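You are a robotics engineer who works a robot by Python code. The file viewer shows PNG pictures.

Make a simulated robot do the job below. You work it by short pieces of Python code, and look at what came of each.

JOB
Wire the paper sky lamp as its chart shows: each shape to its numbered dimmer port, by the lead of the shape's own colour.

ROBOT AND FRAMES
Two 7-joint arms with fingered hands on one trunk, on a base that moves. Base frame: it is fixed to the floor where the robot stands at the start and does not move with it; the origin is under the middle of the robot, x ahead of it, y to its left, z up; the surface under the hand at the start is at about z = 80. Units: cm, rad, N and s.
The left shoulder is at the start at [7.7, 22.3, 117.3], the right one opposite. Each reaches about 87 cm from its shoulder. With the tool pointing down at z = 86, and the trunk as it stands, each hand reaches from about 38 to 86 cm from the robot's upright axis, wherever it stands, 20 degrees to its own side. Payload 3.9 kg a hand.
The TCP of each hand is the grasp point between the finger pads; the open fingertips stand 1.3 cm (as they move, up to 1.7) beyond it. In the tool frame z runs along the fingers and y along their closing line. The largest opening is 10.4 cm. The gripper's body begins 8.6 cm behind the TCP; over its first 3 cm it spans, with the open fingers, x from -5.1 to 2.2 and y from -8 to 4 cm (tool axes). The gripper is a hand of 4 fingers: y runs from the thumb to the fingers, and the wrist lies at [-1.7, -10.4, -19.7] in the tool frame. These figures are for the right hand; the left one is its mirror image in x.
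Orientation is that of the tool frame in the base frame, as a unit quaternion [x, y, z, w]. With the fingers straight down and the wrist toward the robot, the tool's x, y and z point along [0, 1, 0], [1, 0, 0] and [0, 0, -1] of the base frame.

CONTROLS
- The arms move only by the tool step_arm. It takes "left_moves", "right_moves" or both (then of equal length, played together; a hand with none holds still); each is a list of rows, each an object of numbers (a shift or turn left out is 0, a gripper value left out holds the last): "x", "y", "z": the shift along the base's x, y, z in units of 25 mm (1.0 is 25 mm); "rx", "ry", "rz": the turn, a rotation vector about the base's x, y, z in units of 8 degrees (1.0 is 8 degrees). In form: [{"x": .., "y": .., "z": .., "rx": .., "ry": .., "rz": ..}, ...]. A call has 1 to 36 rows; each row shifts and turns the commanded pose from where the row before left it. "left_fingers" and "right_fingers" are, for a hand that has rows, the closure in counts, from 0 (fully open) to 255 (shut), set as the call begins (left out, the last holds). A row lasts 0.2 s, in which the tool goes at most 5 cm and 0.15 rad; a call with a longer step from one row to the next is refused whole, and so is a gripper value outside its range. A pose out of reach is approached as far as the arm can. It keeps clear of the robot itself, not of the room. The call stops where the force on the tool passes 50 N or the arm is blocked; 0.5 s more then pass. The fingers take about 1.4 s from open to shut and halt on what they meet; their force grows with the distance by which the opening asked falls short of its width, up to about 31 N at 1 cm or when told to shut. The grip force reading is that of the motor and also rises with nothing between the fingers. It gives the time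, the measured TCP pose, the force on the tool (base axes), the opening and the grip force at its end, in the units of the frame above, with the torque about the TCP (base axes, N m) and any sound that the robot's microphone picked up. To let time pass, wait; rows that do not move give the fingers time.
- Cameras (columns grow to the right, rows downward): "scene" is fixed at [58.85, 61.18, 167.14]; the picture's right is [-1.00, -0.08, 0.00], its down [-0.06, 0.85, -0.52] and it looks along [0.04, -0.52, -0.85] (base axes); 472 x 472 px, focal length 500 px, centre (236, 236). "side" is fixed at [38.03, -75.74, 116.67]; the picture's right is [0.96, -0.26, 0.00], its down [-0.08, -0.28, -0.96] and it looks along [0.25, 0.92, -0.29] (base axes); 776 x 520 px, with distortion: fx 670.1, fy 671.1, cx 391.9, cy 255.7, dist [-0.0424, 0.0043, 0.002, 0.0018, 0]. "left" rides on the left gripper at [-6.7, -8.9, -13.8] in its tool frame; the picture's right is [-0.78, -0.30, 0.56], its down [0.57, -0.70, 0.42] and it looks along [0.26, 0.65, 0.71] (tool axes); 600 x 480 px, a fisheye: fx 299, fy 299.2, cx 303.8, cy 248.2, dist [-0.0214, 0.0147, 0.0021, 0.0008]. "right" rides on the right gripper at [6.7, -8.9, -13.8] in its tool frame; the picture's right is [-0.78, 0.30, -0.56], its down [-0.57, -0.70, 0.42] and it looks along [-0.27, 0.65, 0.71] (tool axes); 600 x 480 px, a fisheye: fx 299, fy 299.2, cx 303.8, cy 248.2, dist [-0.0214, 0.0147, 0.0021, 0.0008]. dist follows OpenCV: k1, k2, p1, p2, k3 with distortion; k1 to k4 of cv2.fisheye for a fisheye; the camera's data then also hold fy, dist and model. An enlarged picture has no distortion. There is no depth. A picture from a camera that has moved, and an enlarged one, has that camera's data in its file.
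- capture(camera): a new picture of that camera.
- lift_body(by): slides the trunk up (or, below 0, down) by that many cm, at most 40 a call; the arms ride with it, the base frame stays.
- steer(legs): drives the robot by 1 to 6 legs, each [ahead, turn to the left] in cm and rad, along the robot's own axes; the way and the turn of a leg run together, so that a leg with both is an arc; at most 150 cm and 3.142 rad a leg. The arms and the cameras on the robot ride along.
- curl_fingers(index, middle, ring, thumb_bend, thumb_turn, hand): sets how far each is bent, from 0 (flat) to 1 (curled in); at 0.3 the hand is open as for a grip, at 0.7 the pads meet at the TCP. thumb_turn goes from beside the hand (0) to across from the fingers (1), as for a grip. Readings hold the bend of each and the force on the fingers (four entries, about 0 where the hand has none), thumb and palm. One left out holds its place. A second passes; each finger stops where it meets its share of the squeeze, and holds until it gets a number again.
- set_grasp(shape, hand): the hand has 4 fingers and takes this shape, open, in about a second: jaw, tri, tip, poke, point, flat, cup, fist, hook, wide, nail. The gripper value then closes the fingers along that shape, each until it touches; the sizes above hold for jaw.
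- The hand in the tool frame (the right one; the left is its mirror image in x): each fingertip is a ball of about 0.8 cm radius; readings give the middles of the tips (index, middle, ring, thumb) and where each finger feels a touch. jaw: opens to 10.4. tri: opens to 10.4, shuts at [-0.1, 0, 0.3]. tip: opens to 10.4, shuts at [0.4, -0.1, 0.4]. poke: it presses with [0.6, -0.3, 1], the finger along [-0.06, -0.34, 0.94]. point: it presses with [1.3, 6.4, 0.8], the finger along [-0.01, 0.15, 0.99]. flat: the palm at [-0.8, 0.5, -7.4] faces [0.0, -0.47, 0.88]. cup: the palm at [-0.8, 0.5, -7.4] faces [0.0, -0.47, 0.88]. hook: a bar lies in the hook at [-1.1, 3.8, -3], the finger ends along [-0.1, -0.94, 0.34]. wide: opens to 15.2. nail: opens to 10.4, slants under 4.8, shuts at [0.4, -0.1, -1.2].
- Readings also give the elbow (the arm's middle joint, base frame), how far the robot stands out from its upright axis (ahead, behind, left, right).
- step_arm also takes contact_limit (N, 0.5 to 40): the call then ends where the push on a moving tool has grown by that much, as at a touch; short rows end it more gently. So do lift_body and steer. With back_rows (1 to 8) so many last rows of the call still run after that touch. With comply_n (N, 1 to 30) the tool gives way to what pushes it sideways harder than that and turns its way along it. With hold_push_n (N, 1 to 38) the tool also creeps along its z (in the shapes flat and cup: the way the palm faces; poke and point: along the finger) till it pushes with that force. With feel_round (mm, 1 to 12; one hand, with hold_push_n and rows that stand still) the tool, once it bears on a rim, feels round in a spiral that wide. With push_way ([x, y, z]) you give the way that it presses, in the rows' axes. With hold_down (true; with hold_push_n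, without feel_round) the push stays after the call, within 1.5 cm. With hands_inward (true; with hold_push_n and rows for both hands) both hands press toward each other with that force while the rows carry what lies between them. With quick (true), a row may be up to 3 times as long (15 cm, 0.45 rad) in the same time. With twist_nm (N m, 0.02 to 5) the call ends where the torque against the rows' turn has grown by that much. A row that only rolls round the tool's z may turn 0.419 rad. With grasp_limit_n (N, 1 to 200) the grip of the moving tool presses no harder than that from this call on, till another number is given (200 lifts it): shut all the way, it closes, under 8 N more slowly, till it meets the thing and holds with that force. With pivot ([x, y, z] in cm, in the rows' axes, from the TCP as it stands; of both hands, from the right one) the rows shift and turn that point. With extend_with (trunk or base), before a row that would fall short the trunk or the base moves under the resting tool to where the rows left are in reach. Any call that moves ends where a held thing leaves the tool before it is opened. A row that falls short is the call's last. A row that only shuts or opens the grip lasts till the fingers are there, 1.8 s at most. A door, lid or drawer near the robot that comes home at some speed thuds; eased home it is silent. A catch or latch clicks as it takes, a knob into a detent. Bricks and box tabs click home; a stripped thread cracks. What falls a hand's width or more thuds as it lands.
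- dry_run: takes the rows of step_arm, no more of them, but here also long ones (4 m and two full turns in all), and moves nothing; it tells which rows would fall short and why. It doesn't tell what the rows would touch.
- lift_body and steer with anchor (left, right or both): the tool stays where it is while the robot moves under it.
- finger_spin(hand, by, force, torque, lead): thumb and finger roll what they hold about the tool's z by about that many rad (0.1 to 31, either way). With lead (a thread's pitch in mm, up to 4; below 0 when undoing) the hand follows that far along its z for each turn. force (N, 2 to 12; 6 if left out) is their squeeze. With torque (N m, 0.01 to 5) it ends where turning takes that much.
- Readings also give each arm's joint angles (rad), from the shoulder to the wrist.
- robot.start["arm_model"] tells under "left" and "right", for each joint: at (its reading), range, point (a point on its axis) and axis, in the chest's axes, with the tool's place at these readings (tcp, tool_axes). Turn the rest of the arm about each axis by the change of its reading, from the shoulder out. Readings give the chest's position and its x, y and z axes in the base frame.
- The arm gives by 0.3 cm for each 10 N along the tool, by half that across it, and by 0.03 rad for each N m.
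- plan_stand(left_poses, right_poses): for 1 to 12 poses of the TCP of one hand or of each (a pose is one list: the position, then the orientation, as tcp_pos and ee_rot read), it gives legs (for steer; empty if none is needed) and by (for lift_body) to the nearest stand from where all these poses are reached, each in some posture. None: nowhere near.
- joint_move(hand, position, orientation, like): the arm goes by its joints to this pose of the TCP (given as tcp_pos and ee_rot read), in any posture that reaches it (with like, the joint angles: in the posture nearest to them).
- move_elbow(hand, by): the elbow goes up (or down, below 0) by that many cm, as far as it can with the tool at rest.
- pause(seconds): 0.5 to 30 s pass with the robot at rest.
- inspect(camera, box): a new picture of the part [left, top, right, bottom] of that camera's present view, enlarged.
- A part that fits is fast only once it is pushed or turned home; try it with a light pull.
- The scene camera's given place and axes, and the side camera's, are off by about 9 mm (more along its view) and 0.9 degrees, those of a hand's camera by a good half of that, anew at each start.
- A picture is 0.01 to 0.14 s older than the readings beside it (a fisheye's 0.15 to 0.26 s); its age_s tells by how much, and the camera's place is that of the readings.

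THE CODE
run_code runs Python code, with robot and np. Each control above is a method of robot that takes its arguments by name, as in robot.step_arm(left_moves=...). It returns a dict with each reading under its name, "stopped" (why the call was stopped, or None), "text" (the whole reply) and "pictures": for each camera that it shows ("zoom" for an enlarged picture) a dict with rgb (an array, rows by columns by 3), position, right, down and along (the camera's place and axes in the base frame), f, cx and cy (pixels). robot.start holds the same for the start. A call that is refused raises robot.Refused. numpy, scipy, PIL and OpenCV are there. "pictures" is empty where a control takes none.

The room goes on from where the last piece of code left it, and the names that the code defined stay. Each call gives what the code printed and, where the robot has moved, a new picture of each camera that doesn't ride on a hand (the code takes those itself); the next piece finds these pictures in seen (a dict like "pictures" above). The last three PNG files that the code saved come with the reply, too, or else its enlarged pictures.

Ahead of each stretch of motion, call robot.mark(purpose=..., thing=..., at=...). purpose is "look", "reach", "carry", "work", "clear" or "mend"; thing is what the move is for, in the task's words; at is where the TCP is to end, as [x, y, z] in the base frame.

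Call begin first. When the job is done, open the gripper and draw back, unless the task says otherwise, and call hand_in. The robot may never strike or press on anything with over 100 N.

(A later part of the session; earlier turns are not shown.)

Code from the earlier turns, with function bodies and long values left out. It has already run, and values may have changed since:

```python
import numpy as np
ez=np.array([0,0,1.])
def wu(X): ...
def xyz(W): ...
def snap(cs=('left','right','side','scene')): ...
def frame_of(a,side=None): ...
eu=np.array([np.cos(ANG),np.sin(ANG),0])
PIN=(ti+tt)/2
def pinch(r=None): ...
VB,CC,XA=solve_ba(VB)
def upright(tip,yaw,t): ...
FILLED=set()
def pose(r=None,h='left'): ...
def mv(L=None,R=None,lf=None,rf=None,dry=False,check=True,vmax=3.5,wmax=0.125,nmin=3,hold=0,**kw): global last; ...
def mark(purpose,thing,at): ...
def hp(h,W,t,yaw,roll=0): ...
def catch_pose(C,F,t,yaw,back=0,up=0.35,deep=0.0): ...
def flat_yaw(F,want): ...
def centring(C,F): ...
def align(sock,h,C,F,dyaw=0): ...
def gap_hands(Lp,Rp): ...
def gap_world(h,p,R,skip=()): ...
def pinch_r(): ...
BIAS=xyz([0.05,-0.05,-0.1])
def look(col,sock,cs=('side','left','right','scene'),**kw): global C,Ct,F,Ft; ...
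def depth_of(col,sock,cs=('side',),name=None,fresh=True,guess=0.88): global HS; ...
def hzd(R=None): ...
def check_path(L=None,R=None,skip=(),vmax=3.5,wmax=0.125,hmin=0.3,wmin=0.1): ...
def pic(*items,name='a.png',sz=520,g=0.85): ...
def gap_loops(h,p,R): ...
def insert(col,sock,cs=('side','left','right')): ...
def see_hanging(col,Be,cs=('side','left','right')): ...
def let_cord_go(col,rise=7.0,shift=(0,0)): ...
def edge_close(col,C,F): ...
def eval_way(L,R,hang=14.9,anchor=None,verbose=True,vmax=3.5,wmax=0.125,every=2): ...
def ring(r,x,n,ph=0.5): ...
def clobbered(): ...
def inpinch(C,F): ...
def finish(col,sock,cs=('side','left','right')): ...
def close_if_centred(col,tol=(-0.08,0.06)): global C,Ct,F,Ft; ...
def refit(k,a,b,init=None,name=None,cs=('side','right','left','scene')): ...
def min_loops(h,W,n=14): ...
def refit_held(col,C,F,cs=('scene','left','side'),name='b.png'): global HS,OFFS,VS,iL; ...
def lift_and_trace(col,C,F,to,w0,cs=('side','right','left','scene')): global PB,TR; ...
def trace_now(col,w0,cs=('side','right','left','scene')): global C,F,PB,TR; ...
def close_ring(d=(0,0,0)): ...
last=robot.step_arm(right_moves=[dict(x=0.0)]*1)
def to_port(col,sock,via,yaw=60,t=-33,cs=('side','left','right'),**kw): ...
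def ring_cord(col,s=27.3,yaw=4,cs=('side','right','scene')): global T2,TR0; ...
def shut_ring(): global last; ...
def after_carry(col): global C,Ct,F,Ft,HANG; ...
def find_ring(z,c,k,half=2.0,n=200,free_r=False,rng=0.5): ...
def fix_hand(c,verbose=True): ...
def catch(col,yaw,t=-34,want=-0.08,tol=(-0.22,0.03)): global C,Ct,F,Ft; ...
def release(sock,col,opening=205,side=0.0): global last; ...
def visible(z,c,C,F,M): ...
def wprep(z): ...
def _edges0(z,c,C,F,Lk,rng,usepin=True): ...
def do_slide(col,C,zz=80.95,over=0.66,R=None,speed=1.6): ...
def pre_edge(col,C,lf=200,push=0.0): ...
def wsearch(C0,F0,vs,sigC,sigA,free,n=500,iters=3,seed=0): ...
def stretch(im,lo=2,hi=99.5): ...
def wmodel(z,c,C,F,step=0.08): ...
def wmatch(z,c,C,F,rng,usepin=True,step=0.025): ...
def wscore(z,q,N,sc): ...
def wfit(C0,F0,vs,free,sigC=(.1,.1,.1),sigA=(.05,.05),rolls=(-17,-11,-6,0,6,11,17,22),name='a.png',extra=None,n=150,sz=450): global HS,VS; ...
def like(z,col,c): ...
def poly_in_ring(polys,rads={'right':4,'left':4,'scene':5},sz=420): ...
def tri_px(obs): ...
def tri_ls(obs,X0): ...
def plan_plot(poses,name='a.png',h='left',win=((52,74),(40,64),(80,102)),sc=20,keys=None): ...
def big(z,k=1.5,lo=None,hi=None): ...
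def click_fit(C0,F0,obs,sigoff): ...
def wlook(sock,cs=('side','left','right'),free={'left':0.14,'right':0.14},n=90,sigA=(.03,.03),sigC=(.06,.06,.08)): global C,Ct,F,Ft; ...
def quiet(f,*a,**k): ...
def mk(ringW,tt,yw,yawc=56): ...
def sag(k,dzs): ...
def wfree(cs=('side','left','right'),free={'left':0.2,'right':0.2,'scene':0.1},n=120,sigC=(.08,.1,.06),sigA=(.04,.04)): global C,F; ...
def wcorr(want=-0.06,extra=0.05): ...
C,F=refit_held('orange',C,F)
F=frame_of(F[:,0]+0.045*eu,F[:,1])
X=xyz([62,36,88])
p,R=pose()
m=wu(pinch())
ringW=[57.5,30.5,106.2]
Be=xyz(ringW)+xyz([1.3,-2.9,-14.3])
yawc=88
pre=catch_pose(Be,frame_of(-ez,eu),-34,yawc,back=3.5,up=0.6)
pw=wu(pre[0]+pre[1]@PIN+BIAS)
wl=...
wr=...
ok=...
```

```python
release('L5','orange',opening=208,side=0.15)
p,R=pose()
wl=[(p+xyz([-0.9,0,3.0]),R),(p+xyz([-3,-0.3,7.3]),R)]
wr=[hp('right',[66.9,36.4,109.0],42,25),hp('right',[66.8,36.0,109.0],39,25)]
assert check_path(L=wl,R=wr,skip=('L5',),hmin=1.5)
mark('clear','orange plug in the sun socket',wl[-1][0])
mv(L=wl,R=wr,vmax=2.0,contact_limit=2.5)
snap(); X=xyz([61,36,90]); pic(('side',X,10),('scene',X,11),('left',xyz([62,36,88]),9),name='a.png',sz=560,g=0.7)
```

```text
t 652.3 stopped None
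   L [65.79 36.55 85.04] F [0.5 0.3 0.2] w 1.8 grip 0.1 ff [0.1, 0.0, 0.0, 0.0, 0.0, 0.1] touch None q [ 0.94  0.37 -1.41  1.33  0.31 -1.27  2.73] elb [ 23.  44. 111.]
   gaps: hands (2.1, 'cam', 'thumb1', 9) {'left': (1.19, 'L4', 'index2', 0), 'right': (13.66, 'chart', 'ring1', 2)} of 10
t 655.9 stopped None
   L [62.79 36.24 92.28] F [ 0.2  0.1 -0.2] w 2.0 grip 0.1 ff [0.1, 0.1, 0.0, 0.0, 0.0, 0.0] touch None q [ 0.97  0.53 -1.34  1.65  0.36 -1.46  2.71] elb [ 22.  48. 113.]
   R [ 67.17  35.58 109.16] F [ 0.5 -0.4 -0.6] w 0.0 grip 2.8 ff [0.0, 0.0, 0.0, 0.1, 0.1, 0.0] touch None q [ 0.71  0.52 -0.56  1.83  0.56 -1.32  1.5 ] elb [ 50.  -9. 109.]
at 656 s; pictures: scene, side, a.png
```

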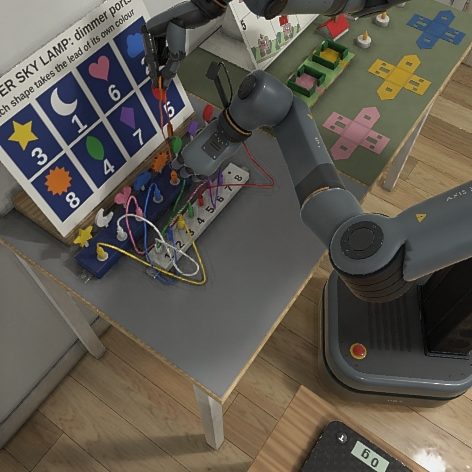

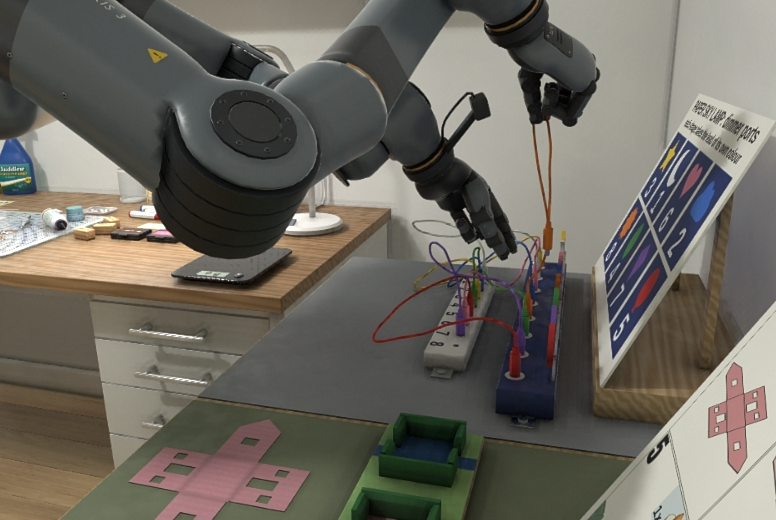

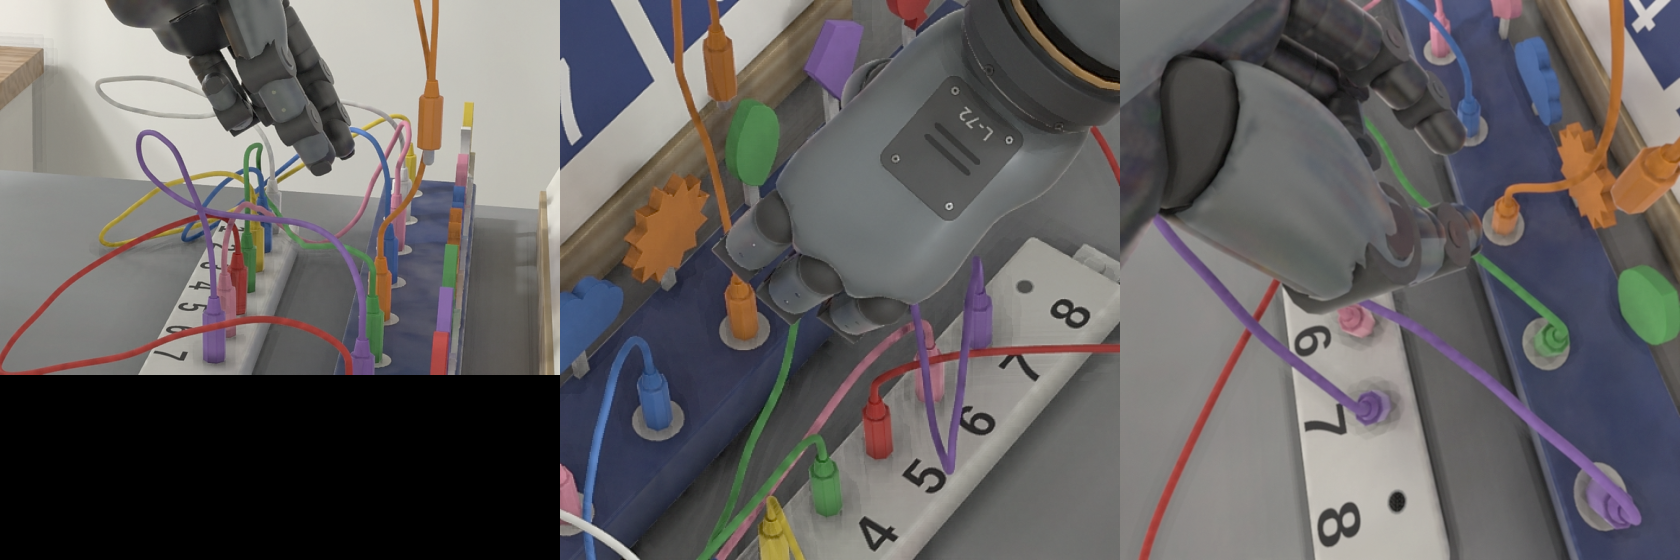

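```python
ringW=[57.5,30.5,106.2]; Be=xyz(ringW)+xyz([1.3,-2.9,-14.3]); yawc=88
pre=catch_pose(Be,frame_of(-ez,eu),-34,yawc,back=3.5,up=0.6); pw=wu(pre[0]+pre[1]@PIN+BIAS)
wl=[hp('left',[58.9,32.7,94.8],-34,81)+(2.5,),hp('left',pw+[-0.3,0.7,1.0],-34,yawc)+(2.5,),pre+(1.5,),pre+(1,)]
wr=[hp('right',[65.3,34.7,108.9],34,25)+(2.5,),hp('right',[61.5,32.7,108.1],28,25)+(2.2,),hp('right',[58.7,31.1,106.9],24,25)+(1.5,),hp('right',ringW,22,25)+(1.3,)]
o=eval_way(wl,wr,hang=14.3,anchor='L5',every=1); print([(y,gap_hands(catch_pose(Be,frame_of(-ez,eu),-34,y,up=0.45),wr[-1][:2])) for y in (65,80,95,110)])
assert o[:,0].max()<22.9 and o[:,1].min()>1.5 and o[:,2].min()>1 and o[:,4].min()>0.8
mark('reach','orange lead, second plug',catch_pose(Be,frame_of(-ez,eu),-34,88)[0])
mv(L=wl,R=wr,lf=200,hold=8)
print(depth_of('orange','L5',cs=('side','left')))
C,F=see_hanging('orange',Be); print(wu(C-pinch_r()).round(2),flat_yaw(F,88)); centring(C,F)
pic(('side',xyz([59,28,95]),14),('scene',xyz([59,28,92]),16),name='b.png',sz=560)
```

```text
0 [66.4 36.3 86.4] [ 66.8  35.9 109.1] strand 22.7 hands 2.5 | B-L 4.2 thumb3 | strand-L 2.7 index3 | B-loop (4.4, 'green') | L (2.2, 'purple', 'ring2') R 18.4
1 [66.4 36.3 86.4] [ 66.3  35.6 109.1] strand 22.7 hands 3.1 | B-L 4.9 thumb3 | strand-L 3.7 index3 | B-loop (4.1, 'green') | L (1.5, 'purple', 'ring1') R 18.5
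2 [66.4 36.3 86.4] [ 65.6  35.1 109. ] strand 22.6 hands 3.8 | B-L 5.7 index3 | strand-L 5.3 index3 | B-loop (3.6, 'green') | L (1.7, 'purple', 'ring1') R 18.2
3 [66.4 36.3 86.4] [ 64.6  34.4 108.9] strand 22.6 hands 4.5 | B-L 6.2 index3 | strand-L 6.8 index3 | B-loop (3.2, 'green') | L (2.8, 'purple', 'mid1') R 17.6
4 [66.4 36.3 86.4] [ 63.1  33.6 108.5] strand 22.5 hands 4.8 | B-L 6.1 index3 | strand-L 8.1 index3 | B-loop (2.5, 'purple') | L (2.5, 'purple', 'index3') R 16.8
5 [66.4 36.3 86.4] [ 61.4  32.7 108.1] strand 22.5 hands 4.8 | B-L 5.9 index3 | strand-L 9.2 index3 | B-loop (1.4, 'purple') | L (3.1, 'purple', 'index3') R 15.9
6 [66.4 36.3 86.4] [ 59.8  31.8 107.5] strand 22.5 hands 4.4 | B-L 4.7 index3 | strand-L 9.2 index2 | B-loop (1.5, 'purple') | L (3.5, 'purple', 'index3') R 15.1
7 [66.4 36.3 86.4] [ 58.4  31.  106.8] strand 22.6 hands 3.7 | B-L 3.3 index3 | strand-L 8.5 index1 | B-loop (2.6, 'purple') | L (3.5, 'purple', 'index3') R 14.5
8 [66.4 36.3 86.4] [ 57.7  30.7 106.5] strand 22.6 hands 3.2 | B-L 2.6 index3 | strand-L 7.9 palmI | B-loop (2.9, 'purple') | L (3.5, 'purple', 'index3') R 14.2
9 [66.4 36.3 86.4] [ 57.5  30.6 106.3] strand 22.6 hands 3.0 | B-L 2.4 index3 | strand-L 7.6 palmI | B-loop (2.9, 'purple') | L (3.5, 'purple', 'index3') R 14.1
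[(65, (2.6, 'cam', 'palmR')), (80, (2.2, 'cam', 'palmR')), (95, (2.0, 'cam', 'palmR')), (110, (1.6, 'cam', 'palmR'))]
t 659.6 stopped None
   L [54.59 27.81 92.77] F [0.1 0.  0.1] w 2.24 grip 0.1 ff [0.1, 0.0, 0.1, 0.0, 0.0, 0.0] touch None q [ 0.65  0.26 -1.23  1.76 -0.03 -1.93  2.77] elb [ 19.  40. 104.]
   R [ 57.45  30.02 106.48] F [ 0.1 -0.1 -0.3] w 0.0 grip 2.8 ff [0.0, 0.0, 0.0, 0.0, 0.1, 0.0] touch None q [ 0.65  0.58 -0.74  2.16  0.38 -1.68  1.6 ] elb [ 49. -11. 108.]
0.94
[(array([59.25, 27.85, 92.44]), 4)]
plug [59.269 27.862 92.26 ] axis [ 0.052  0.019 -0.998] [('side', 108, 0.01, 0.04), ('left', 69, 0.004, 0.03), ('right', 59, 0.006, 0.05)]
roll [('side', 43.9, 0.87, 0.047), ('left', 3.5, 0.91, 0.06), ('right', 0.5, 0.82, 0.033)] -> turn 0.5
[  1.99  -2.62 -14.01] 93.93511483516473
   plug from pinch: outward 3.89, toward index 0.41, down 0.57; skew 1.3 tilt 59.0 | bias [ 0.22 -0.22 -0.05]
at 660 s; pictures: scene, side, a.png, b.png
```

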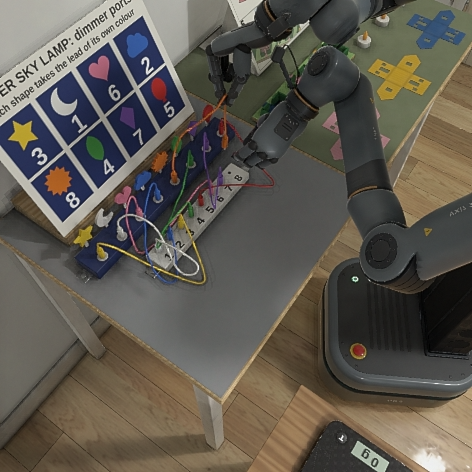

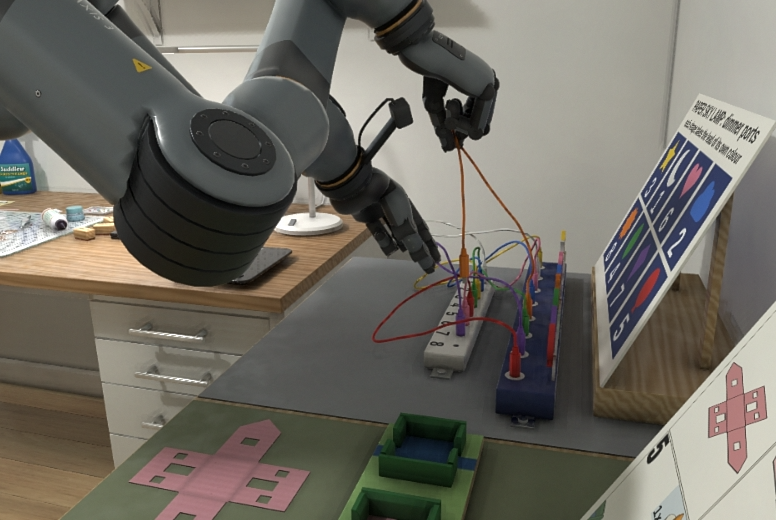

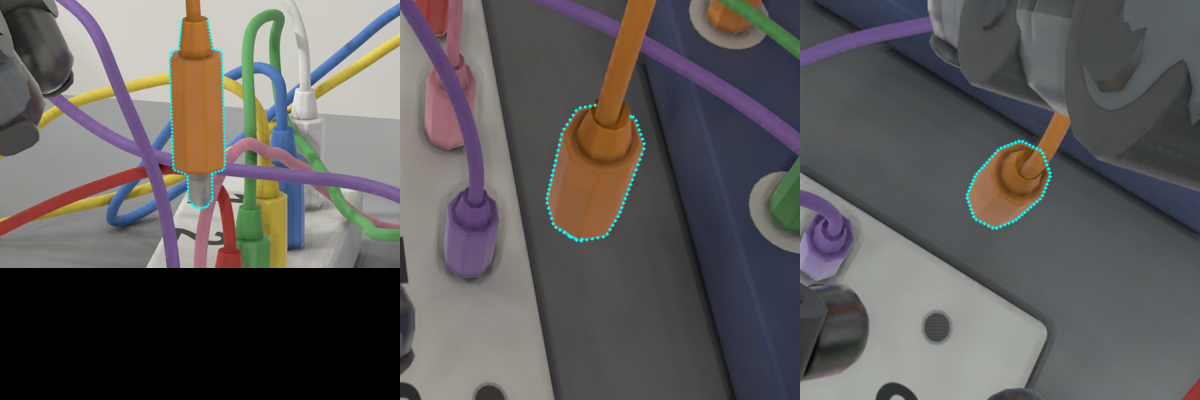

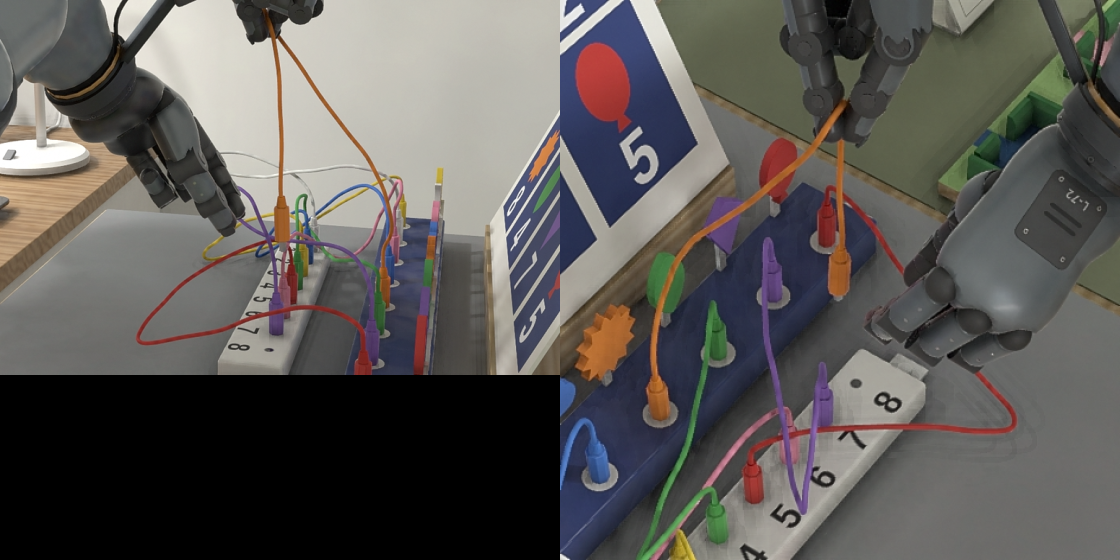

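```python
yaw=flat_yaw(F,88); b=centring(C,F); fin=catch_pose(C,F,-34,yaw,up=0.45,deep=-0.1); fin=(fin[0]-0.6*(b-BIAS),fin[1])
assert check_path(L=[fin],hmin=1.0)
mark('reach','orange lead, second plug',fin[0])
mv(L=[fin],vmax=2.0,hold=3)
done=close_if_centred('orange',(-0.2,0.02)); print(done)
```

```text
plug from pinch: outward 3.89, toward index 0.41, down 0.57; skew 1.3 tilt 59.0 | bias [ 0.22 -0.22 -0.05]
   gaps: hands (1.9, 'cam', 'palmR', 6) {'left': (6.47, 'D7', 'index3', 5)} of 8
t 661.4 stopped None
   L [58.53 27.8  92.76] F [-0.4 -0.3  0.2] w 2.24 grip 0.1 ff [0.0, 0.0, 0.0, 0.1, 0.0, 0.1] touch None q [ 0.68  0.12 -1.18  1.54 -0.09 -1.9   2.82] elb [ 21.  36. 105.]
plug [59.024 27.765 92.243] axis [ 0.038  0.006 -0.999] [('side', 41, 0.012, 0.03), ('left', 49, 0.006, 0.03), ('right', 61, 0.007, 0.02)]
   in the pinch [-0.29  0.02  0.5 ]
NOT CLOSED
False
at 661 s; pictures: scene, side, b.png
```

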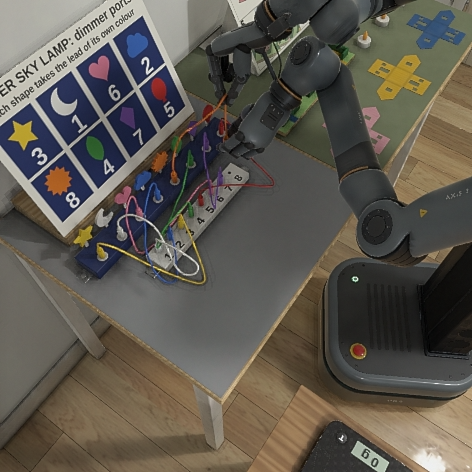

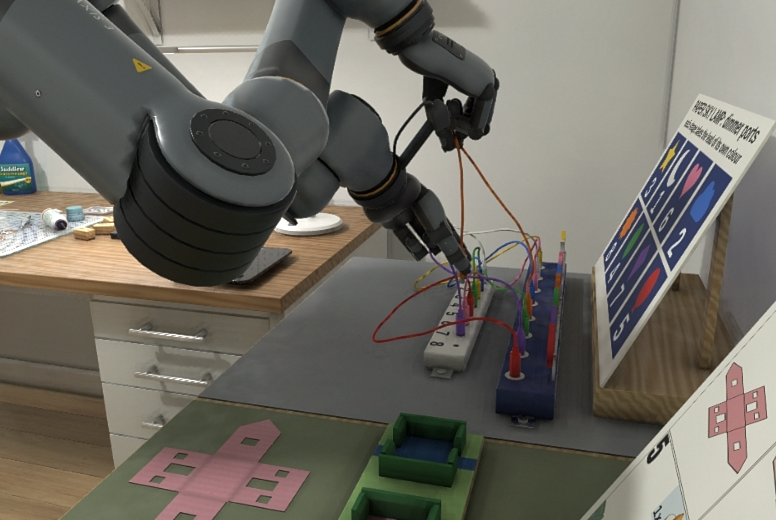

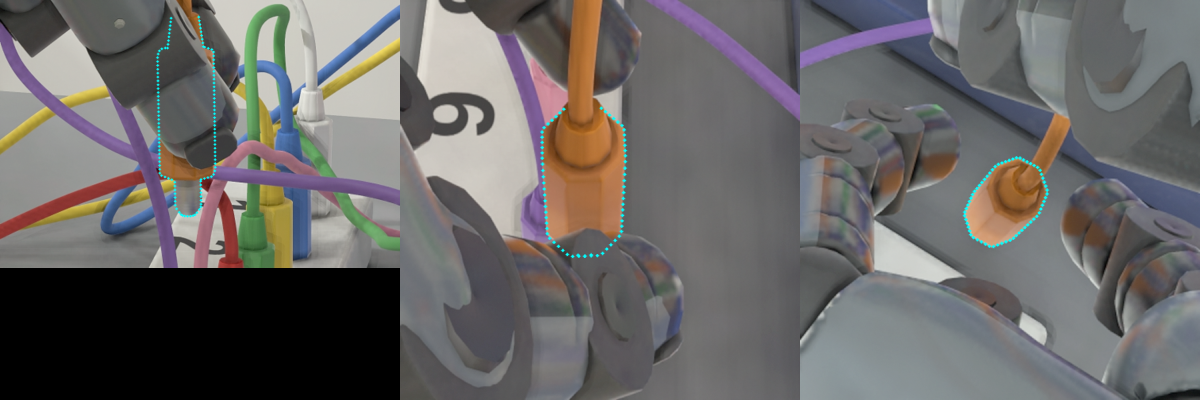

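```python
wcorr(want=-0.05,extra=0.1); done=close_if_centred('orange',(-0.2,0.02)); print(done)
```

```text
t 662.3 stopped None
   L [58.29 27.92 92.7 ] F [0.8 1.  0. ] w 2.24 grip 0.1 ff [0.1, 0.1, 0.0, 0.0, 0.0, 0.0] touch None q [ 0.68  0.12 -1.18  1.56 -0.1  -1.91  2.82] elb [ 21.  37. 105.]
plug [58.964 27.78  92.231] axis [ 0.035  0.005 -0.999] [('side', 47, 0.009, 0.03), ('left', 48, 0.005, 0.03), ('right', 61, 0.006, 0.02)]
   in the pinch [-0.01 -0.    0.49]
t 664.0 stopped None
   L [58.31 27.91 92.69] F [ 0.1 -0.   0.2] w 0.54 grip 14.0 ff [13.4, 0.0, 0.0, 0.1, 13.3, 0.0] touch [[-0.54, 0.39, 0.37], None, None, [-0.1, -0.65, 0.38]] q [ 0.68  0.12 -1.18  1.56 -0.1  -1.91  2.82] elb [ 21.  37. 105.]
   touch [[-0.54, 0.39, 0.37], None, None, [-0.1, -0.65, 0.38]]
plug [58.85  27.783 92.205] axis [ 0.045  0.096 -0.994] [('side', 50, 0.008, 0.02), ('left', 30, 0.009, 0.03), ('right', 33, 0.011, 0.03)]
   plug from pinch: outward -0.15, toward index 0.03, down 0.48; skew 4.4 tilt 55.5 | bias [ 0.14 -0.23  0.07]
[-0.14  0.01  0.49] [[-0.73, 0.81, 0.32], [1.08, -0.31, -5.06], [3.02, -0.73, -6.09], [0.22, -1.23, 0.27]]
True
at 664 s; pictures: scene, side, b.png, a.png
```

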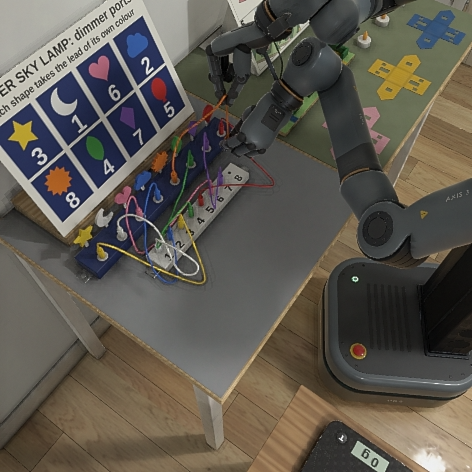

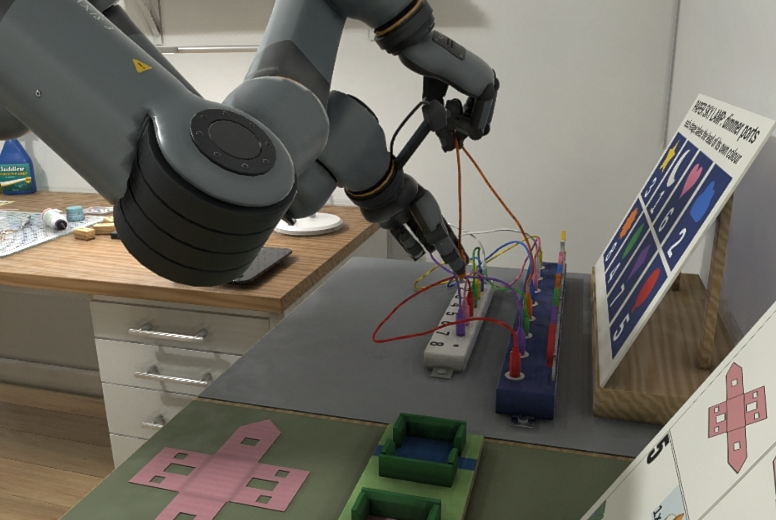

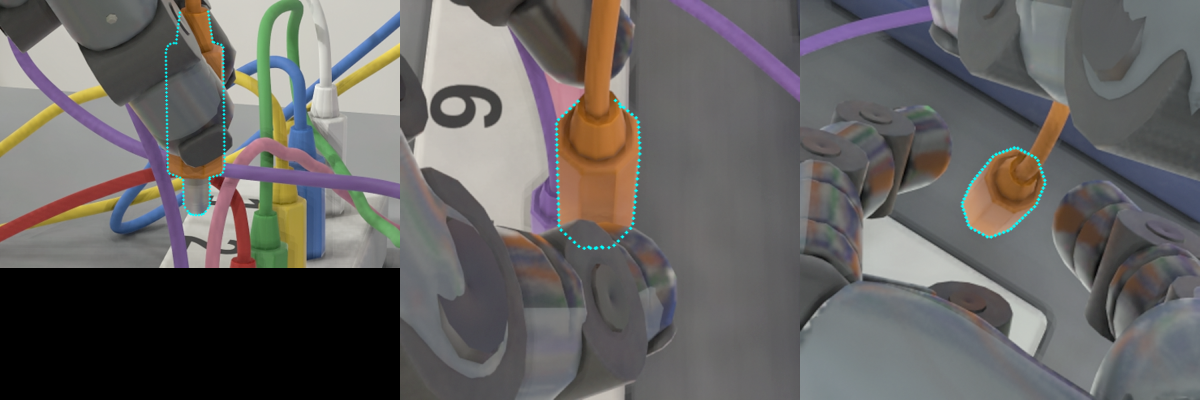

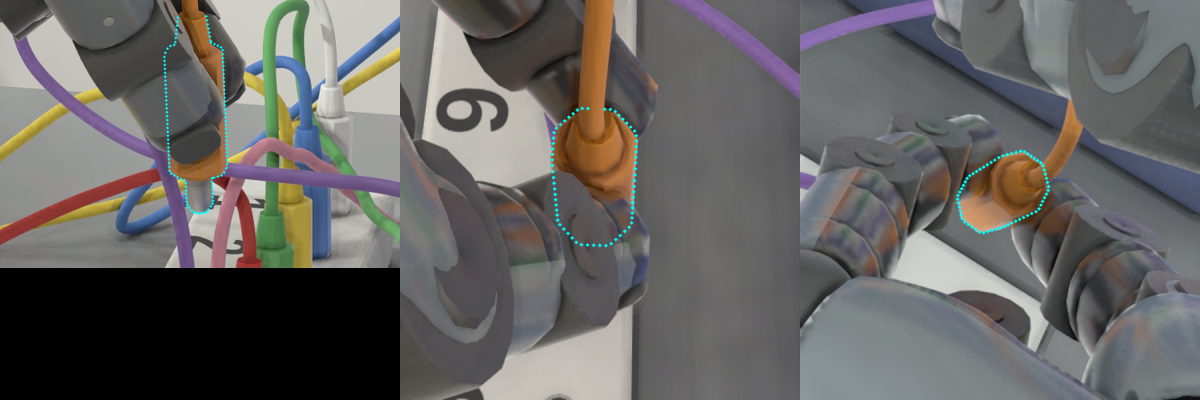

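```python
pr,Rr=pose(None,'right'); check_path(R=[(pr-[0,0,0.2],Rr,3),(pr+xyz([2.5,0.5,7]),Rr,3)])
let_cord_go('orange',shift=(2.5,0.5))
for y_ in (100,105,110):
    g_=upright(XA['D8']-[0,0,0.92],y_,-33)
    wl=[upright(xyz([58.8,26.9,86.3]),(94+y_)/2+2,-33),upright(XA['D8']+xyz([0,-0.5,1.8]),y_,-33),upright(XA['D8']+[0,0,0.5],y_,-33),upright(XA['D8']-[0,0,1.7],y_,-33)]
    print(y_,gap_world('left',*g_)[:2],gap_loops('left',*g_)[:2],quiet(mv,L=wl,dry=True))
```

```text
gaps: hands (2.0, 'cam', 'palmR', 1) {'right': (19.29, 'shapes', 'index3', 5)} of 16
t 666.8 stopped None
   R [ 59.98  30.47 113.51] F [ 0.4 -0.6  0.2] w 5.77 grip 0.1 ff [0.0, 0.0, 0.0, 0.1, 0.1, 0.1] touch None q [ 0.8   0.57 -0.62  2.11  0.53 -1.78  1.55] elb [ 52.  -8. 111.]
t 666.8 stopped None
   L [58.31 27.91 92.68] F [ 0.1  0.6 -0.1] w 0.54 grip 14.1 ff [14.1, 0.1, 0.1, 0.0, 14.2, 0.0] touch [[-0.6, 0.4, 0.39], None, None, [-0.15, -0.65, 0.35]] q [ 0.68  0.12 -1.18  1.56 -0.1  -1.91  2.82] elb [ 21.  37. 105.]
100 [(0.2, 'D7', 'index3'), (0.45, 'D7', 'index3')] [(0.7, 'red', 'thumb1', 28), (0.8, 'purple', 'index2', 0)] (True, '5 rows; every row is in reach\n\n')
105 [(0.38, 'D7', 'index3'), (0.63, 'D7', 'index3')] [(0.5, 'red', 'thumb1', 29), (1.0, 'purple', 'index2', 0)] (True, '6 rows; every row is in reach\n\n')
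110 [(0.54, 'D7', 'index3'), (0.79, 'D7', 'index3')] [(0.4, 'red', 'thumb1', 29), (1.2, 'purple', 'index3', 0)] (True, '6 rows; every row is in reach\n\n')
at 667 s; pictures: scene, side, a.png
```

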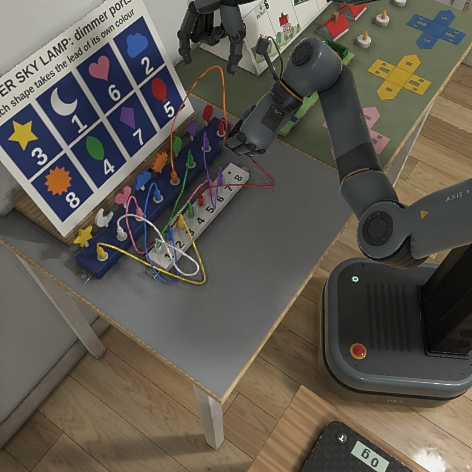

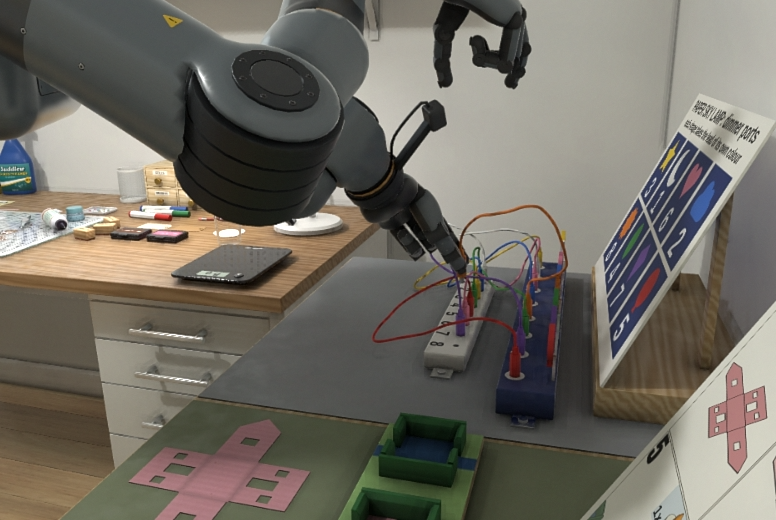

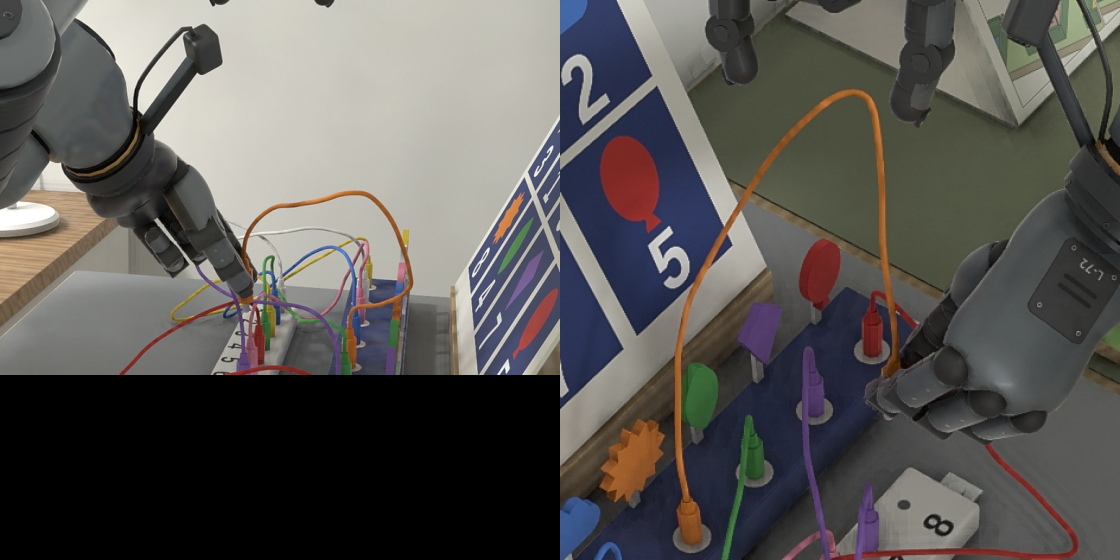

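```python
y_=107
wl=[upright(xyz([58.8,26.9,86.3]),102,-33),upright(XA['D8']+xyz([0,-0.5,1.7]),y_,-33),upright(XA['D8']+[0,0,0.5],y_,-33)]
assert check_path(L=wl)
mark('carry','orange plug to dimmer port 8',wl[-1][0])
mv(L=wl,vmax=2.4,hold=2,contact_limit=3.0)
look('orange','D8',cs=('side','left','right'),rngs=(0.4,0.3,0.2,0.12,0.08),sz=500); print(np.round(inpinch(C,F),2))
pic(('side',XA['D8']+xyz([3,0,6]),14),('scene',XA['D8']+xyz([3,0,4]),13),name='b.png',sz=560)
```

```text
gaps: hands (6.8, 'cam', 'ring2', 0) {'left': (0.63, 'D7', 'index3', 9)} of 10
t 670.9 stopped None
   L [57.91 27.07 85.52] F [0.3 0.2 0.1] w 0.54 grip 14.2 ff [14.0, 0.0, 0.0, 0.0, 14.1, 0.0] touch [[-0.55, 0.35, 0.39], None, None, [-0.16, -0.71, 0.33]] q [ 0.62 -0.04 -1.13  1.26 -0.07 -1.85  3.  ] elb [ 21.  32. 103.]
plug [58.624 27.12  84.861] axis [ 0.003 -0.012 -1.   ] [('side', 23, 0.004, 0.01), ('left', 29, 0.004, 0.03), ('right', 24, 0.002, 0.02)]
   plug from pinch: outward -0.09, toward index 0.03, down 0.45; skew 3.6 tilt 55.5 | bias [ 0.31 -0.1  -0.1 ]
   tip - socket [ 0.06 -0.07  0.44] off square to the pads -0.5
[-0.08  0.01  0.47]
at 671 s; pictures: scene, side, a.png, b.png
```

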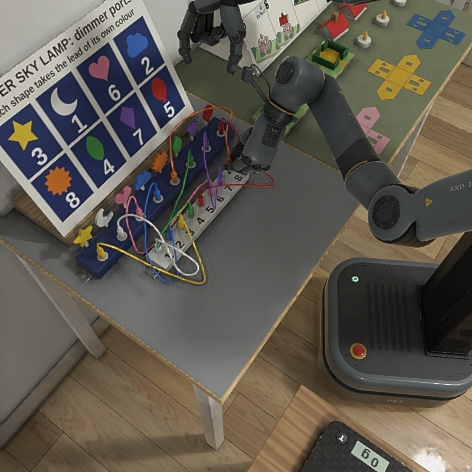

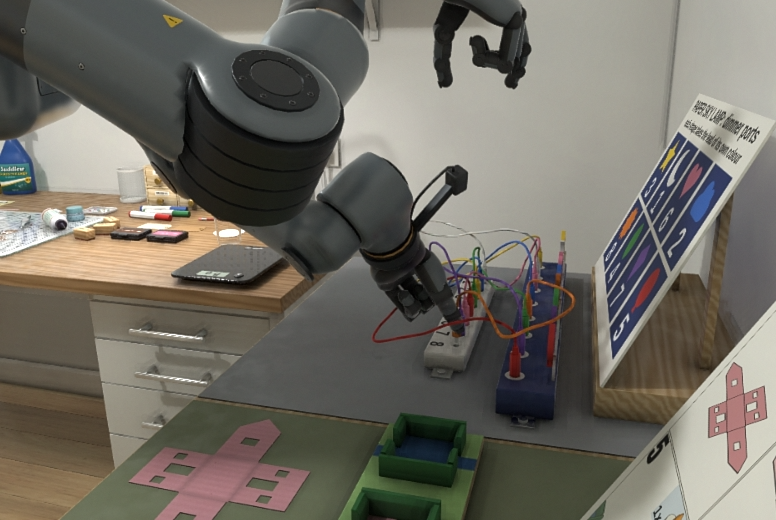

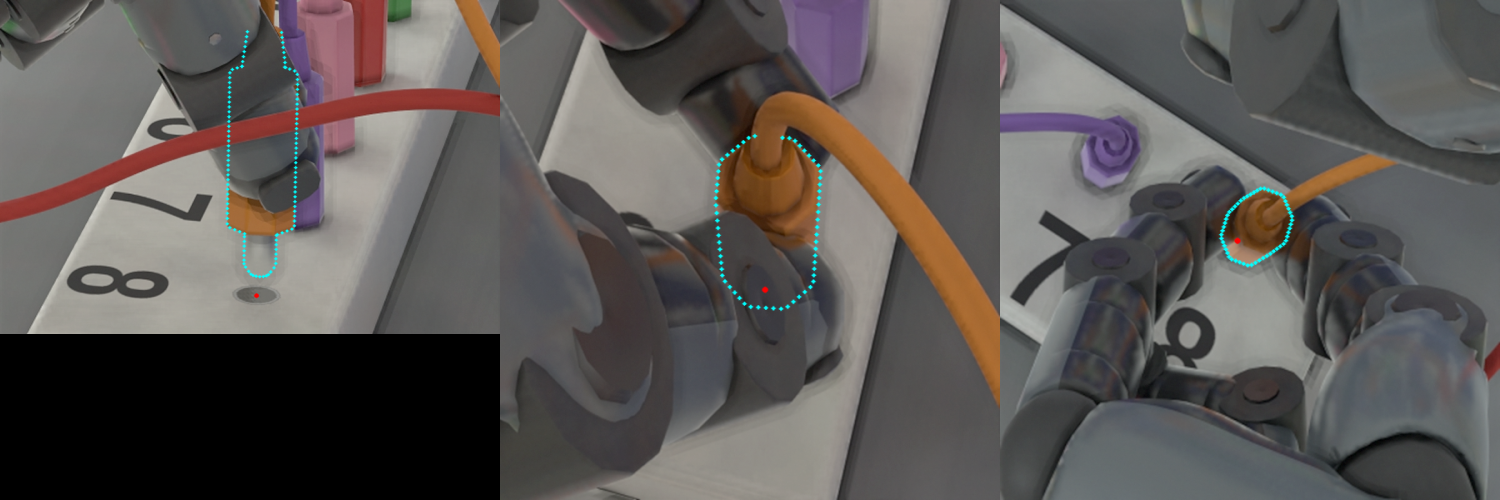

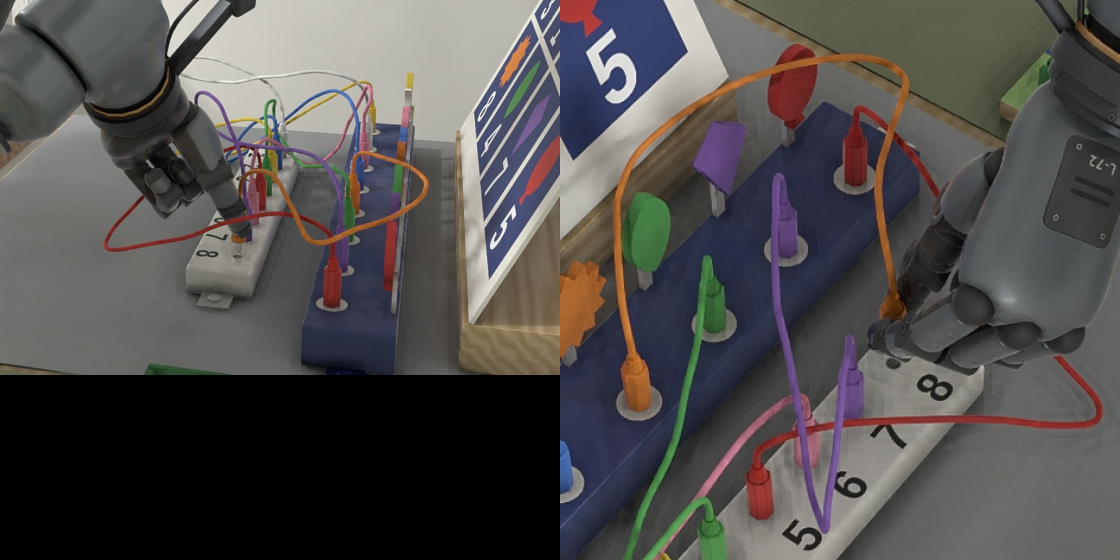

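```python
print(robot.start['arm_model']['left']['range'])
assert mv(L=[align('D8',0.15,C,F),align('D8',-1.7,C,F)],dry=True)
print(gap_world('left',*align('D8',-0.92,C,F)))
ok=insert('orange','D8'); print(ok,last.get('left_mean force'))
if ok: FILLED.add('D8')
```

```text
[[-1.15192, 2.96706], [-0.40143, 2.56563], [-2.56563, 2.56563], [0.03491, 2.51327], [-2.86234, 2.86234], [-2.00713, 2.00713], [-3.00197, 3.00197]]
3 rows; every row is in reach

[(0.64, 'D7', 'index3'), (0.89, 'D7', 'index3'), (1.01, 'dimmer', 'index3')]
t 672.3 stopped None
   L [57.86 27.13 84.7 ] F [-0.2  0.1  2.7] w 0.54 grip 14.4 ff [14.7, 0.0, 0.1, 0.1, 14.5, 0.0] touch [[-0.59, 0.42, 0.4], None, None, [-0.2, -0.73, 0.32]] q [ 0.62 -0.04 -1.14  1.24 -0.08 -1.83  3.01] elb [ 21.  32. 103.]
plug [58.535 27.196 84.238] axis [ 0.01   0.014 -1.   ] [('side', 31, 0.008, 0.02), ('left', 32, 0.003, 0.02), ('right', 29, 0.004, 0.02)]
   plug from pinch: outward -0.06, toward index 0.05, down 0.42; skew 4.4 tilt 56.4 | bias [ 0.24 -0.12  0.07]
   tip - socket [-0.02  0.07 -0.18] off square to the pads 0.4
   in the pinch [-0.06  0.03  0.44]
t 673.9 stopped None
   L [57.96 27.2  83.92] F [ 0.7  1.2 12.4] w 0.42 grip 17.9 ff [20.3, 0.1, 0.0, 0.0, 19.3, 0.0] touch [[-0.69, 0.43, 0.36], None, None, [-0.29, -0.76, 0.36]] q [ 0.6  -0.06 -1.14  1.21 -0.11 -1.8   3.01] elb [ 21.  31. 103.]
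   > heard: snap
snap True depth 0.94
True [1.19, 0.74, 12.44]
at 674 s; pictures: scene, side, a.png, b.png
```

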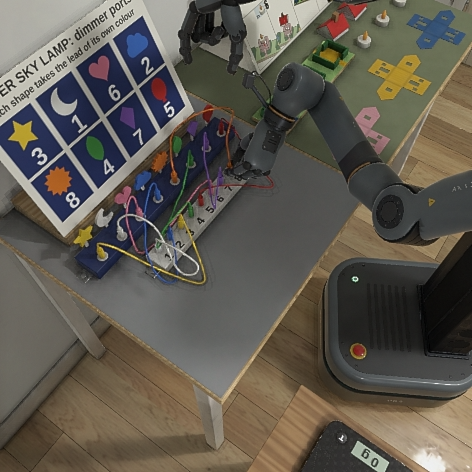

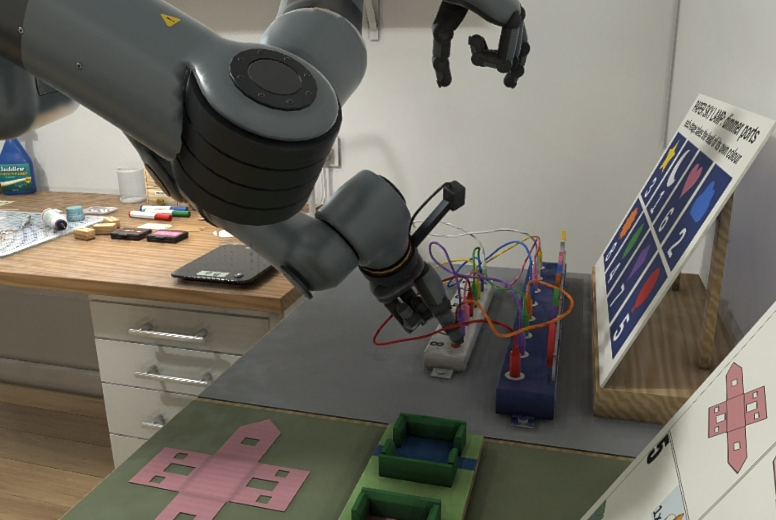

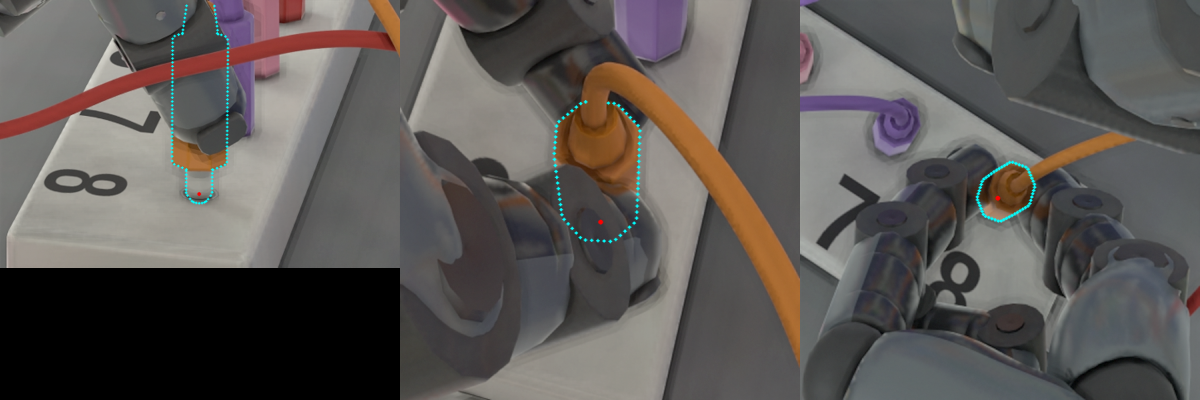

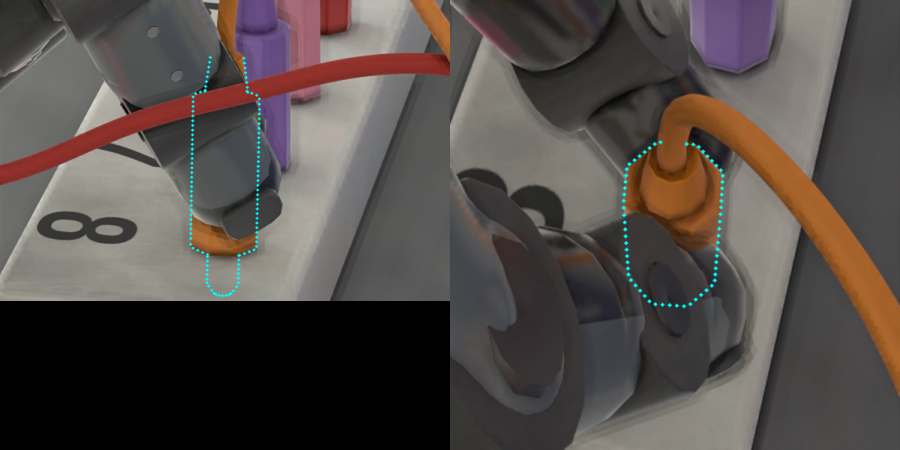

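```python
p,R=pose(); m_=wu(pinch())
def way_out(p,R,m_): return [(p-1.3*hzd()+xyz([0,-0.3,1.4]),R),hp('left',m_+[-2.0,-0.5,4.6],-29,100),hp('left',m_+[-4.0,-0.2,8.3],-18,86)]
wl=way_out(p,R,m_); print(min_loops('left',wl)); assert check_path(L=wl,skip=('D8',)); assert mv(L=wl,dry=True)
release('D8','orange',opening=211,side=0.25)
p,R=pose(); m_=wu(pinch()); wl=way_out(p,R,m_)
mark('clear','orange plug in dimmer port 8',wl[-1][0])
mv(L=wl,vmax=2.2,contact_limit=2.5)
snap(); pic(('side',xyz([58,28,89]),14),('scene',xyz([58,28,89]),17),name='a.png',sz=600)
```

```text
(0.6, 'red', 'thumb1', 29, 0)
   gaps: hands (7.6, 'cam', 'ring2', 13) {'left': (0.72, 'D7', 'index3', 0)} of 14
7 rows; every row is in reach

t 675.0 stopped None
   L [57.87 26.86 84.25] F [-0.3 -0.3 -0.7] w 2.0 grip 0.0 ff [0.0, 0.1, 0.1, 0.0, 0.1, 0.1] touch None q [ 0.6  -0.07 -1.13  1.21 -0.1  -1.82  3.  ] elb [ 21.  31. 103.]
t 679.3 stopped None
   L [54.   26.71 92.54] F [ 0.  -0.2 -0.7] w 2.01 grip 0.0 ff [0.0, 0.1, 0.1, 0.0, 0.1, 0.0] touch None q [ 0.43 -0.11 -0.92  1.54 -0.4  -2.01  2.23] elb [ 18.  29. 101.]
   off left [ 0.161 -0.1   -0.315]
at 679 s; pictures: scene, side, a.png
```

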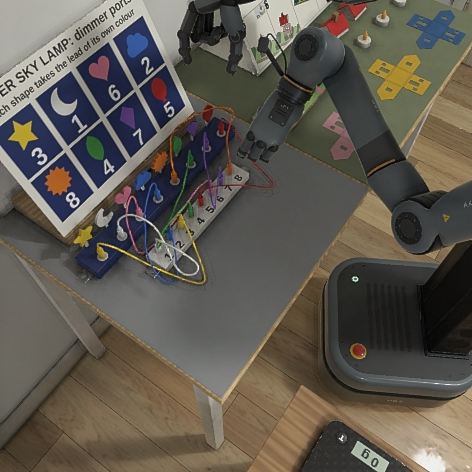

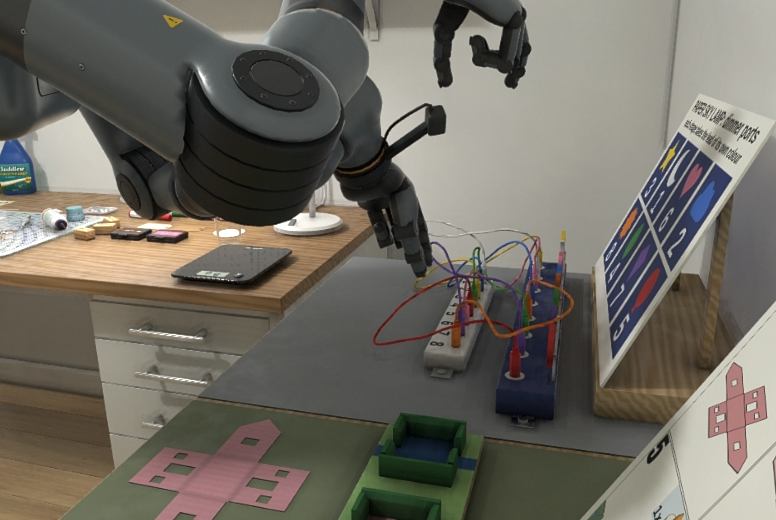

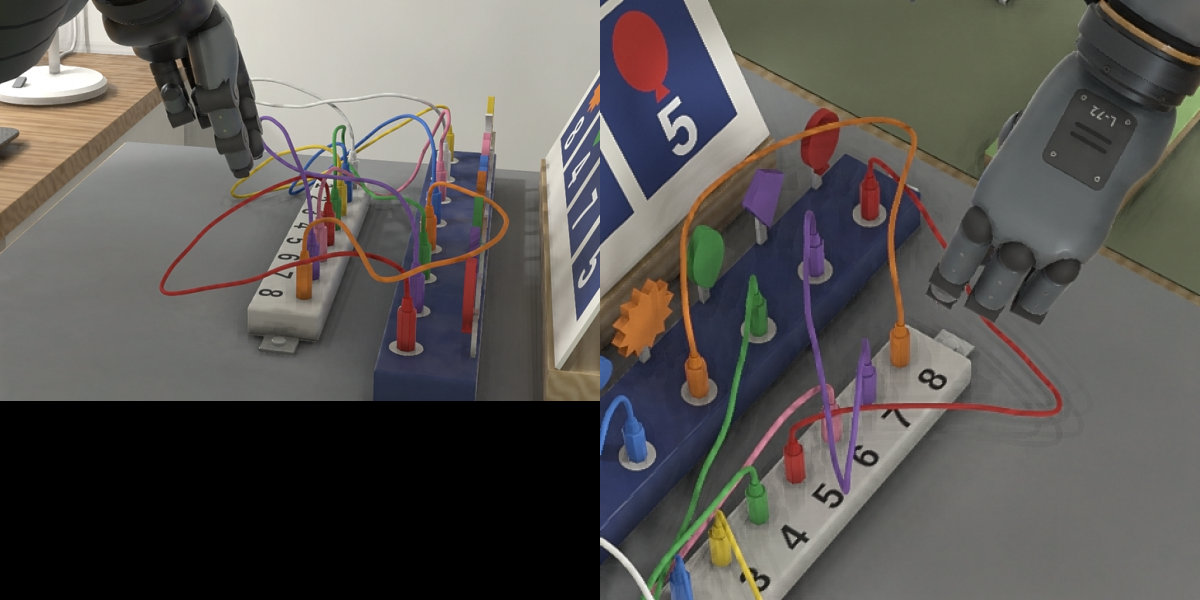

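```python
print(wu(pinch()),wu(pinch_r()))
wl=[hp('left',[49.5,29,96.5],-10,72)+(2.5,),hp('left',[41,41,100],-8,55)+(4.5,),hp('left',[35,54,101],-15,42)+(4.5,)]
wr=[hp('right',[58.5,29,115],26,23)+(2.5,),hp('right',[49,25,112],36,17)+(4.5,),hp('right',[37,24,102],44,12)+(4.5,)]
print(min_loops('left',wl),min_loops('right',wr)); check_path(L=wl,R=wr); mv(L=wl,R=wr,dry=True)
```

```text
[54.471 26.639 92.367] [ 59.8    30.945 113.36 ]
(4.7, 'purple', 'index2', 7, 0) (20.0, 'red', 'index3', 14, 13)
   gaps: hands (1.7, 'cam', 'thumb2', 11) {'left': (7.25, 'D8', 'index3', 0), 'right': (21.08, 'table', 'ring1', 27)} of 28
14 rows; left hand would fall short: row 1, 2, 3 (row 1: the arm would meet the robot's body; short by 0.8 cm and 0.035 rad; another posture of the arm reaches the last pose; with extend_with the robot looks for a place from which the rows are in reach)
right hand would fall short: row 10, 11, 12, 13, 14 (row 10: the arm would meet the robot's body; short by 0.7 cm and 0.0 rad; the last pose is in reach with the trunk moved by -15.0 cm; with extend_with the robot looks for a place from which the rows are in reach)

at 679 s; pictures: scene, side
```

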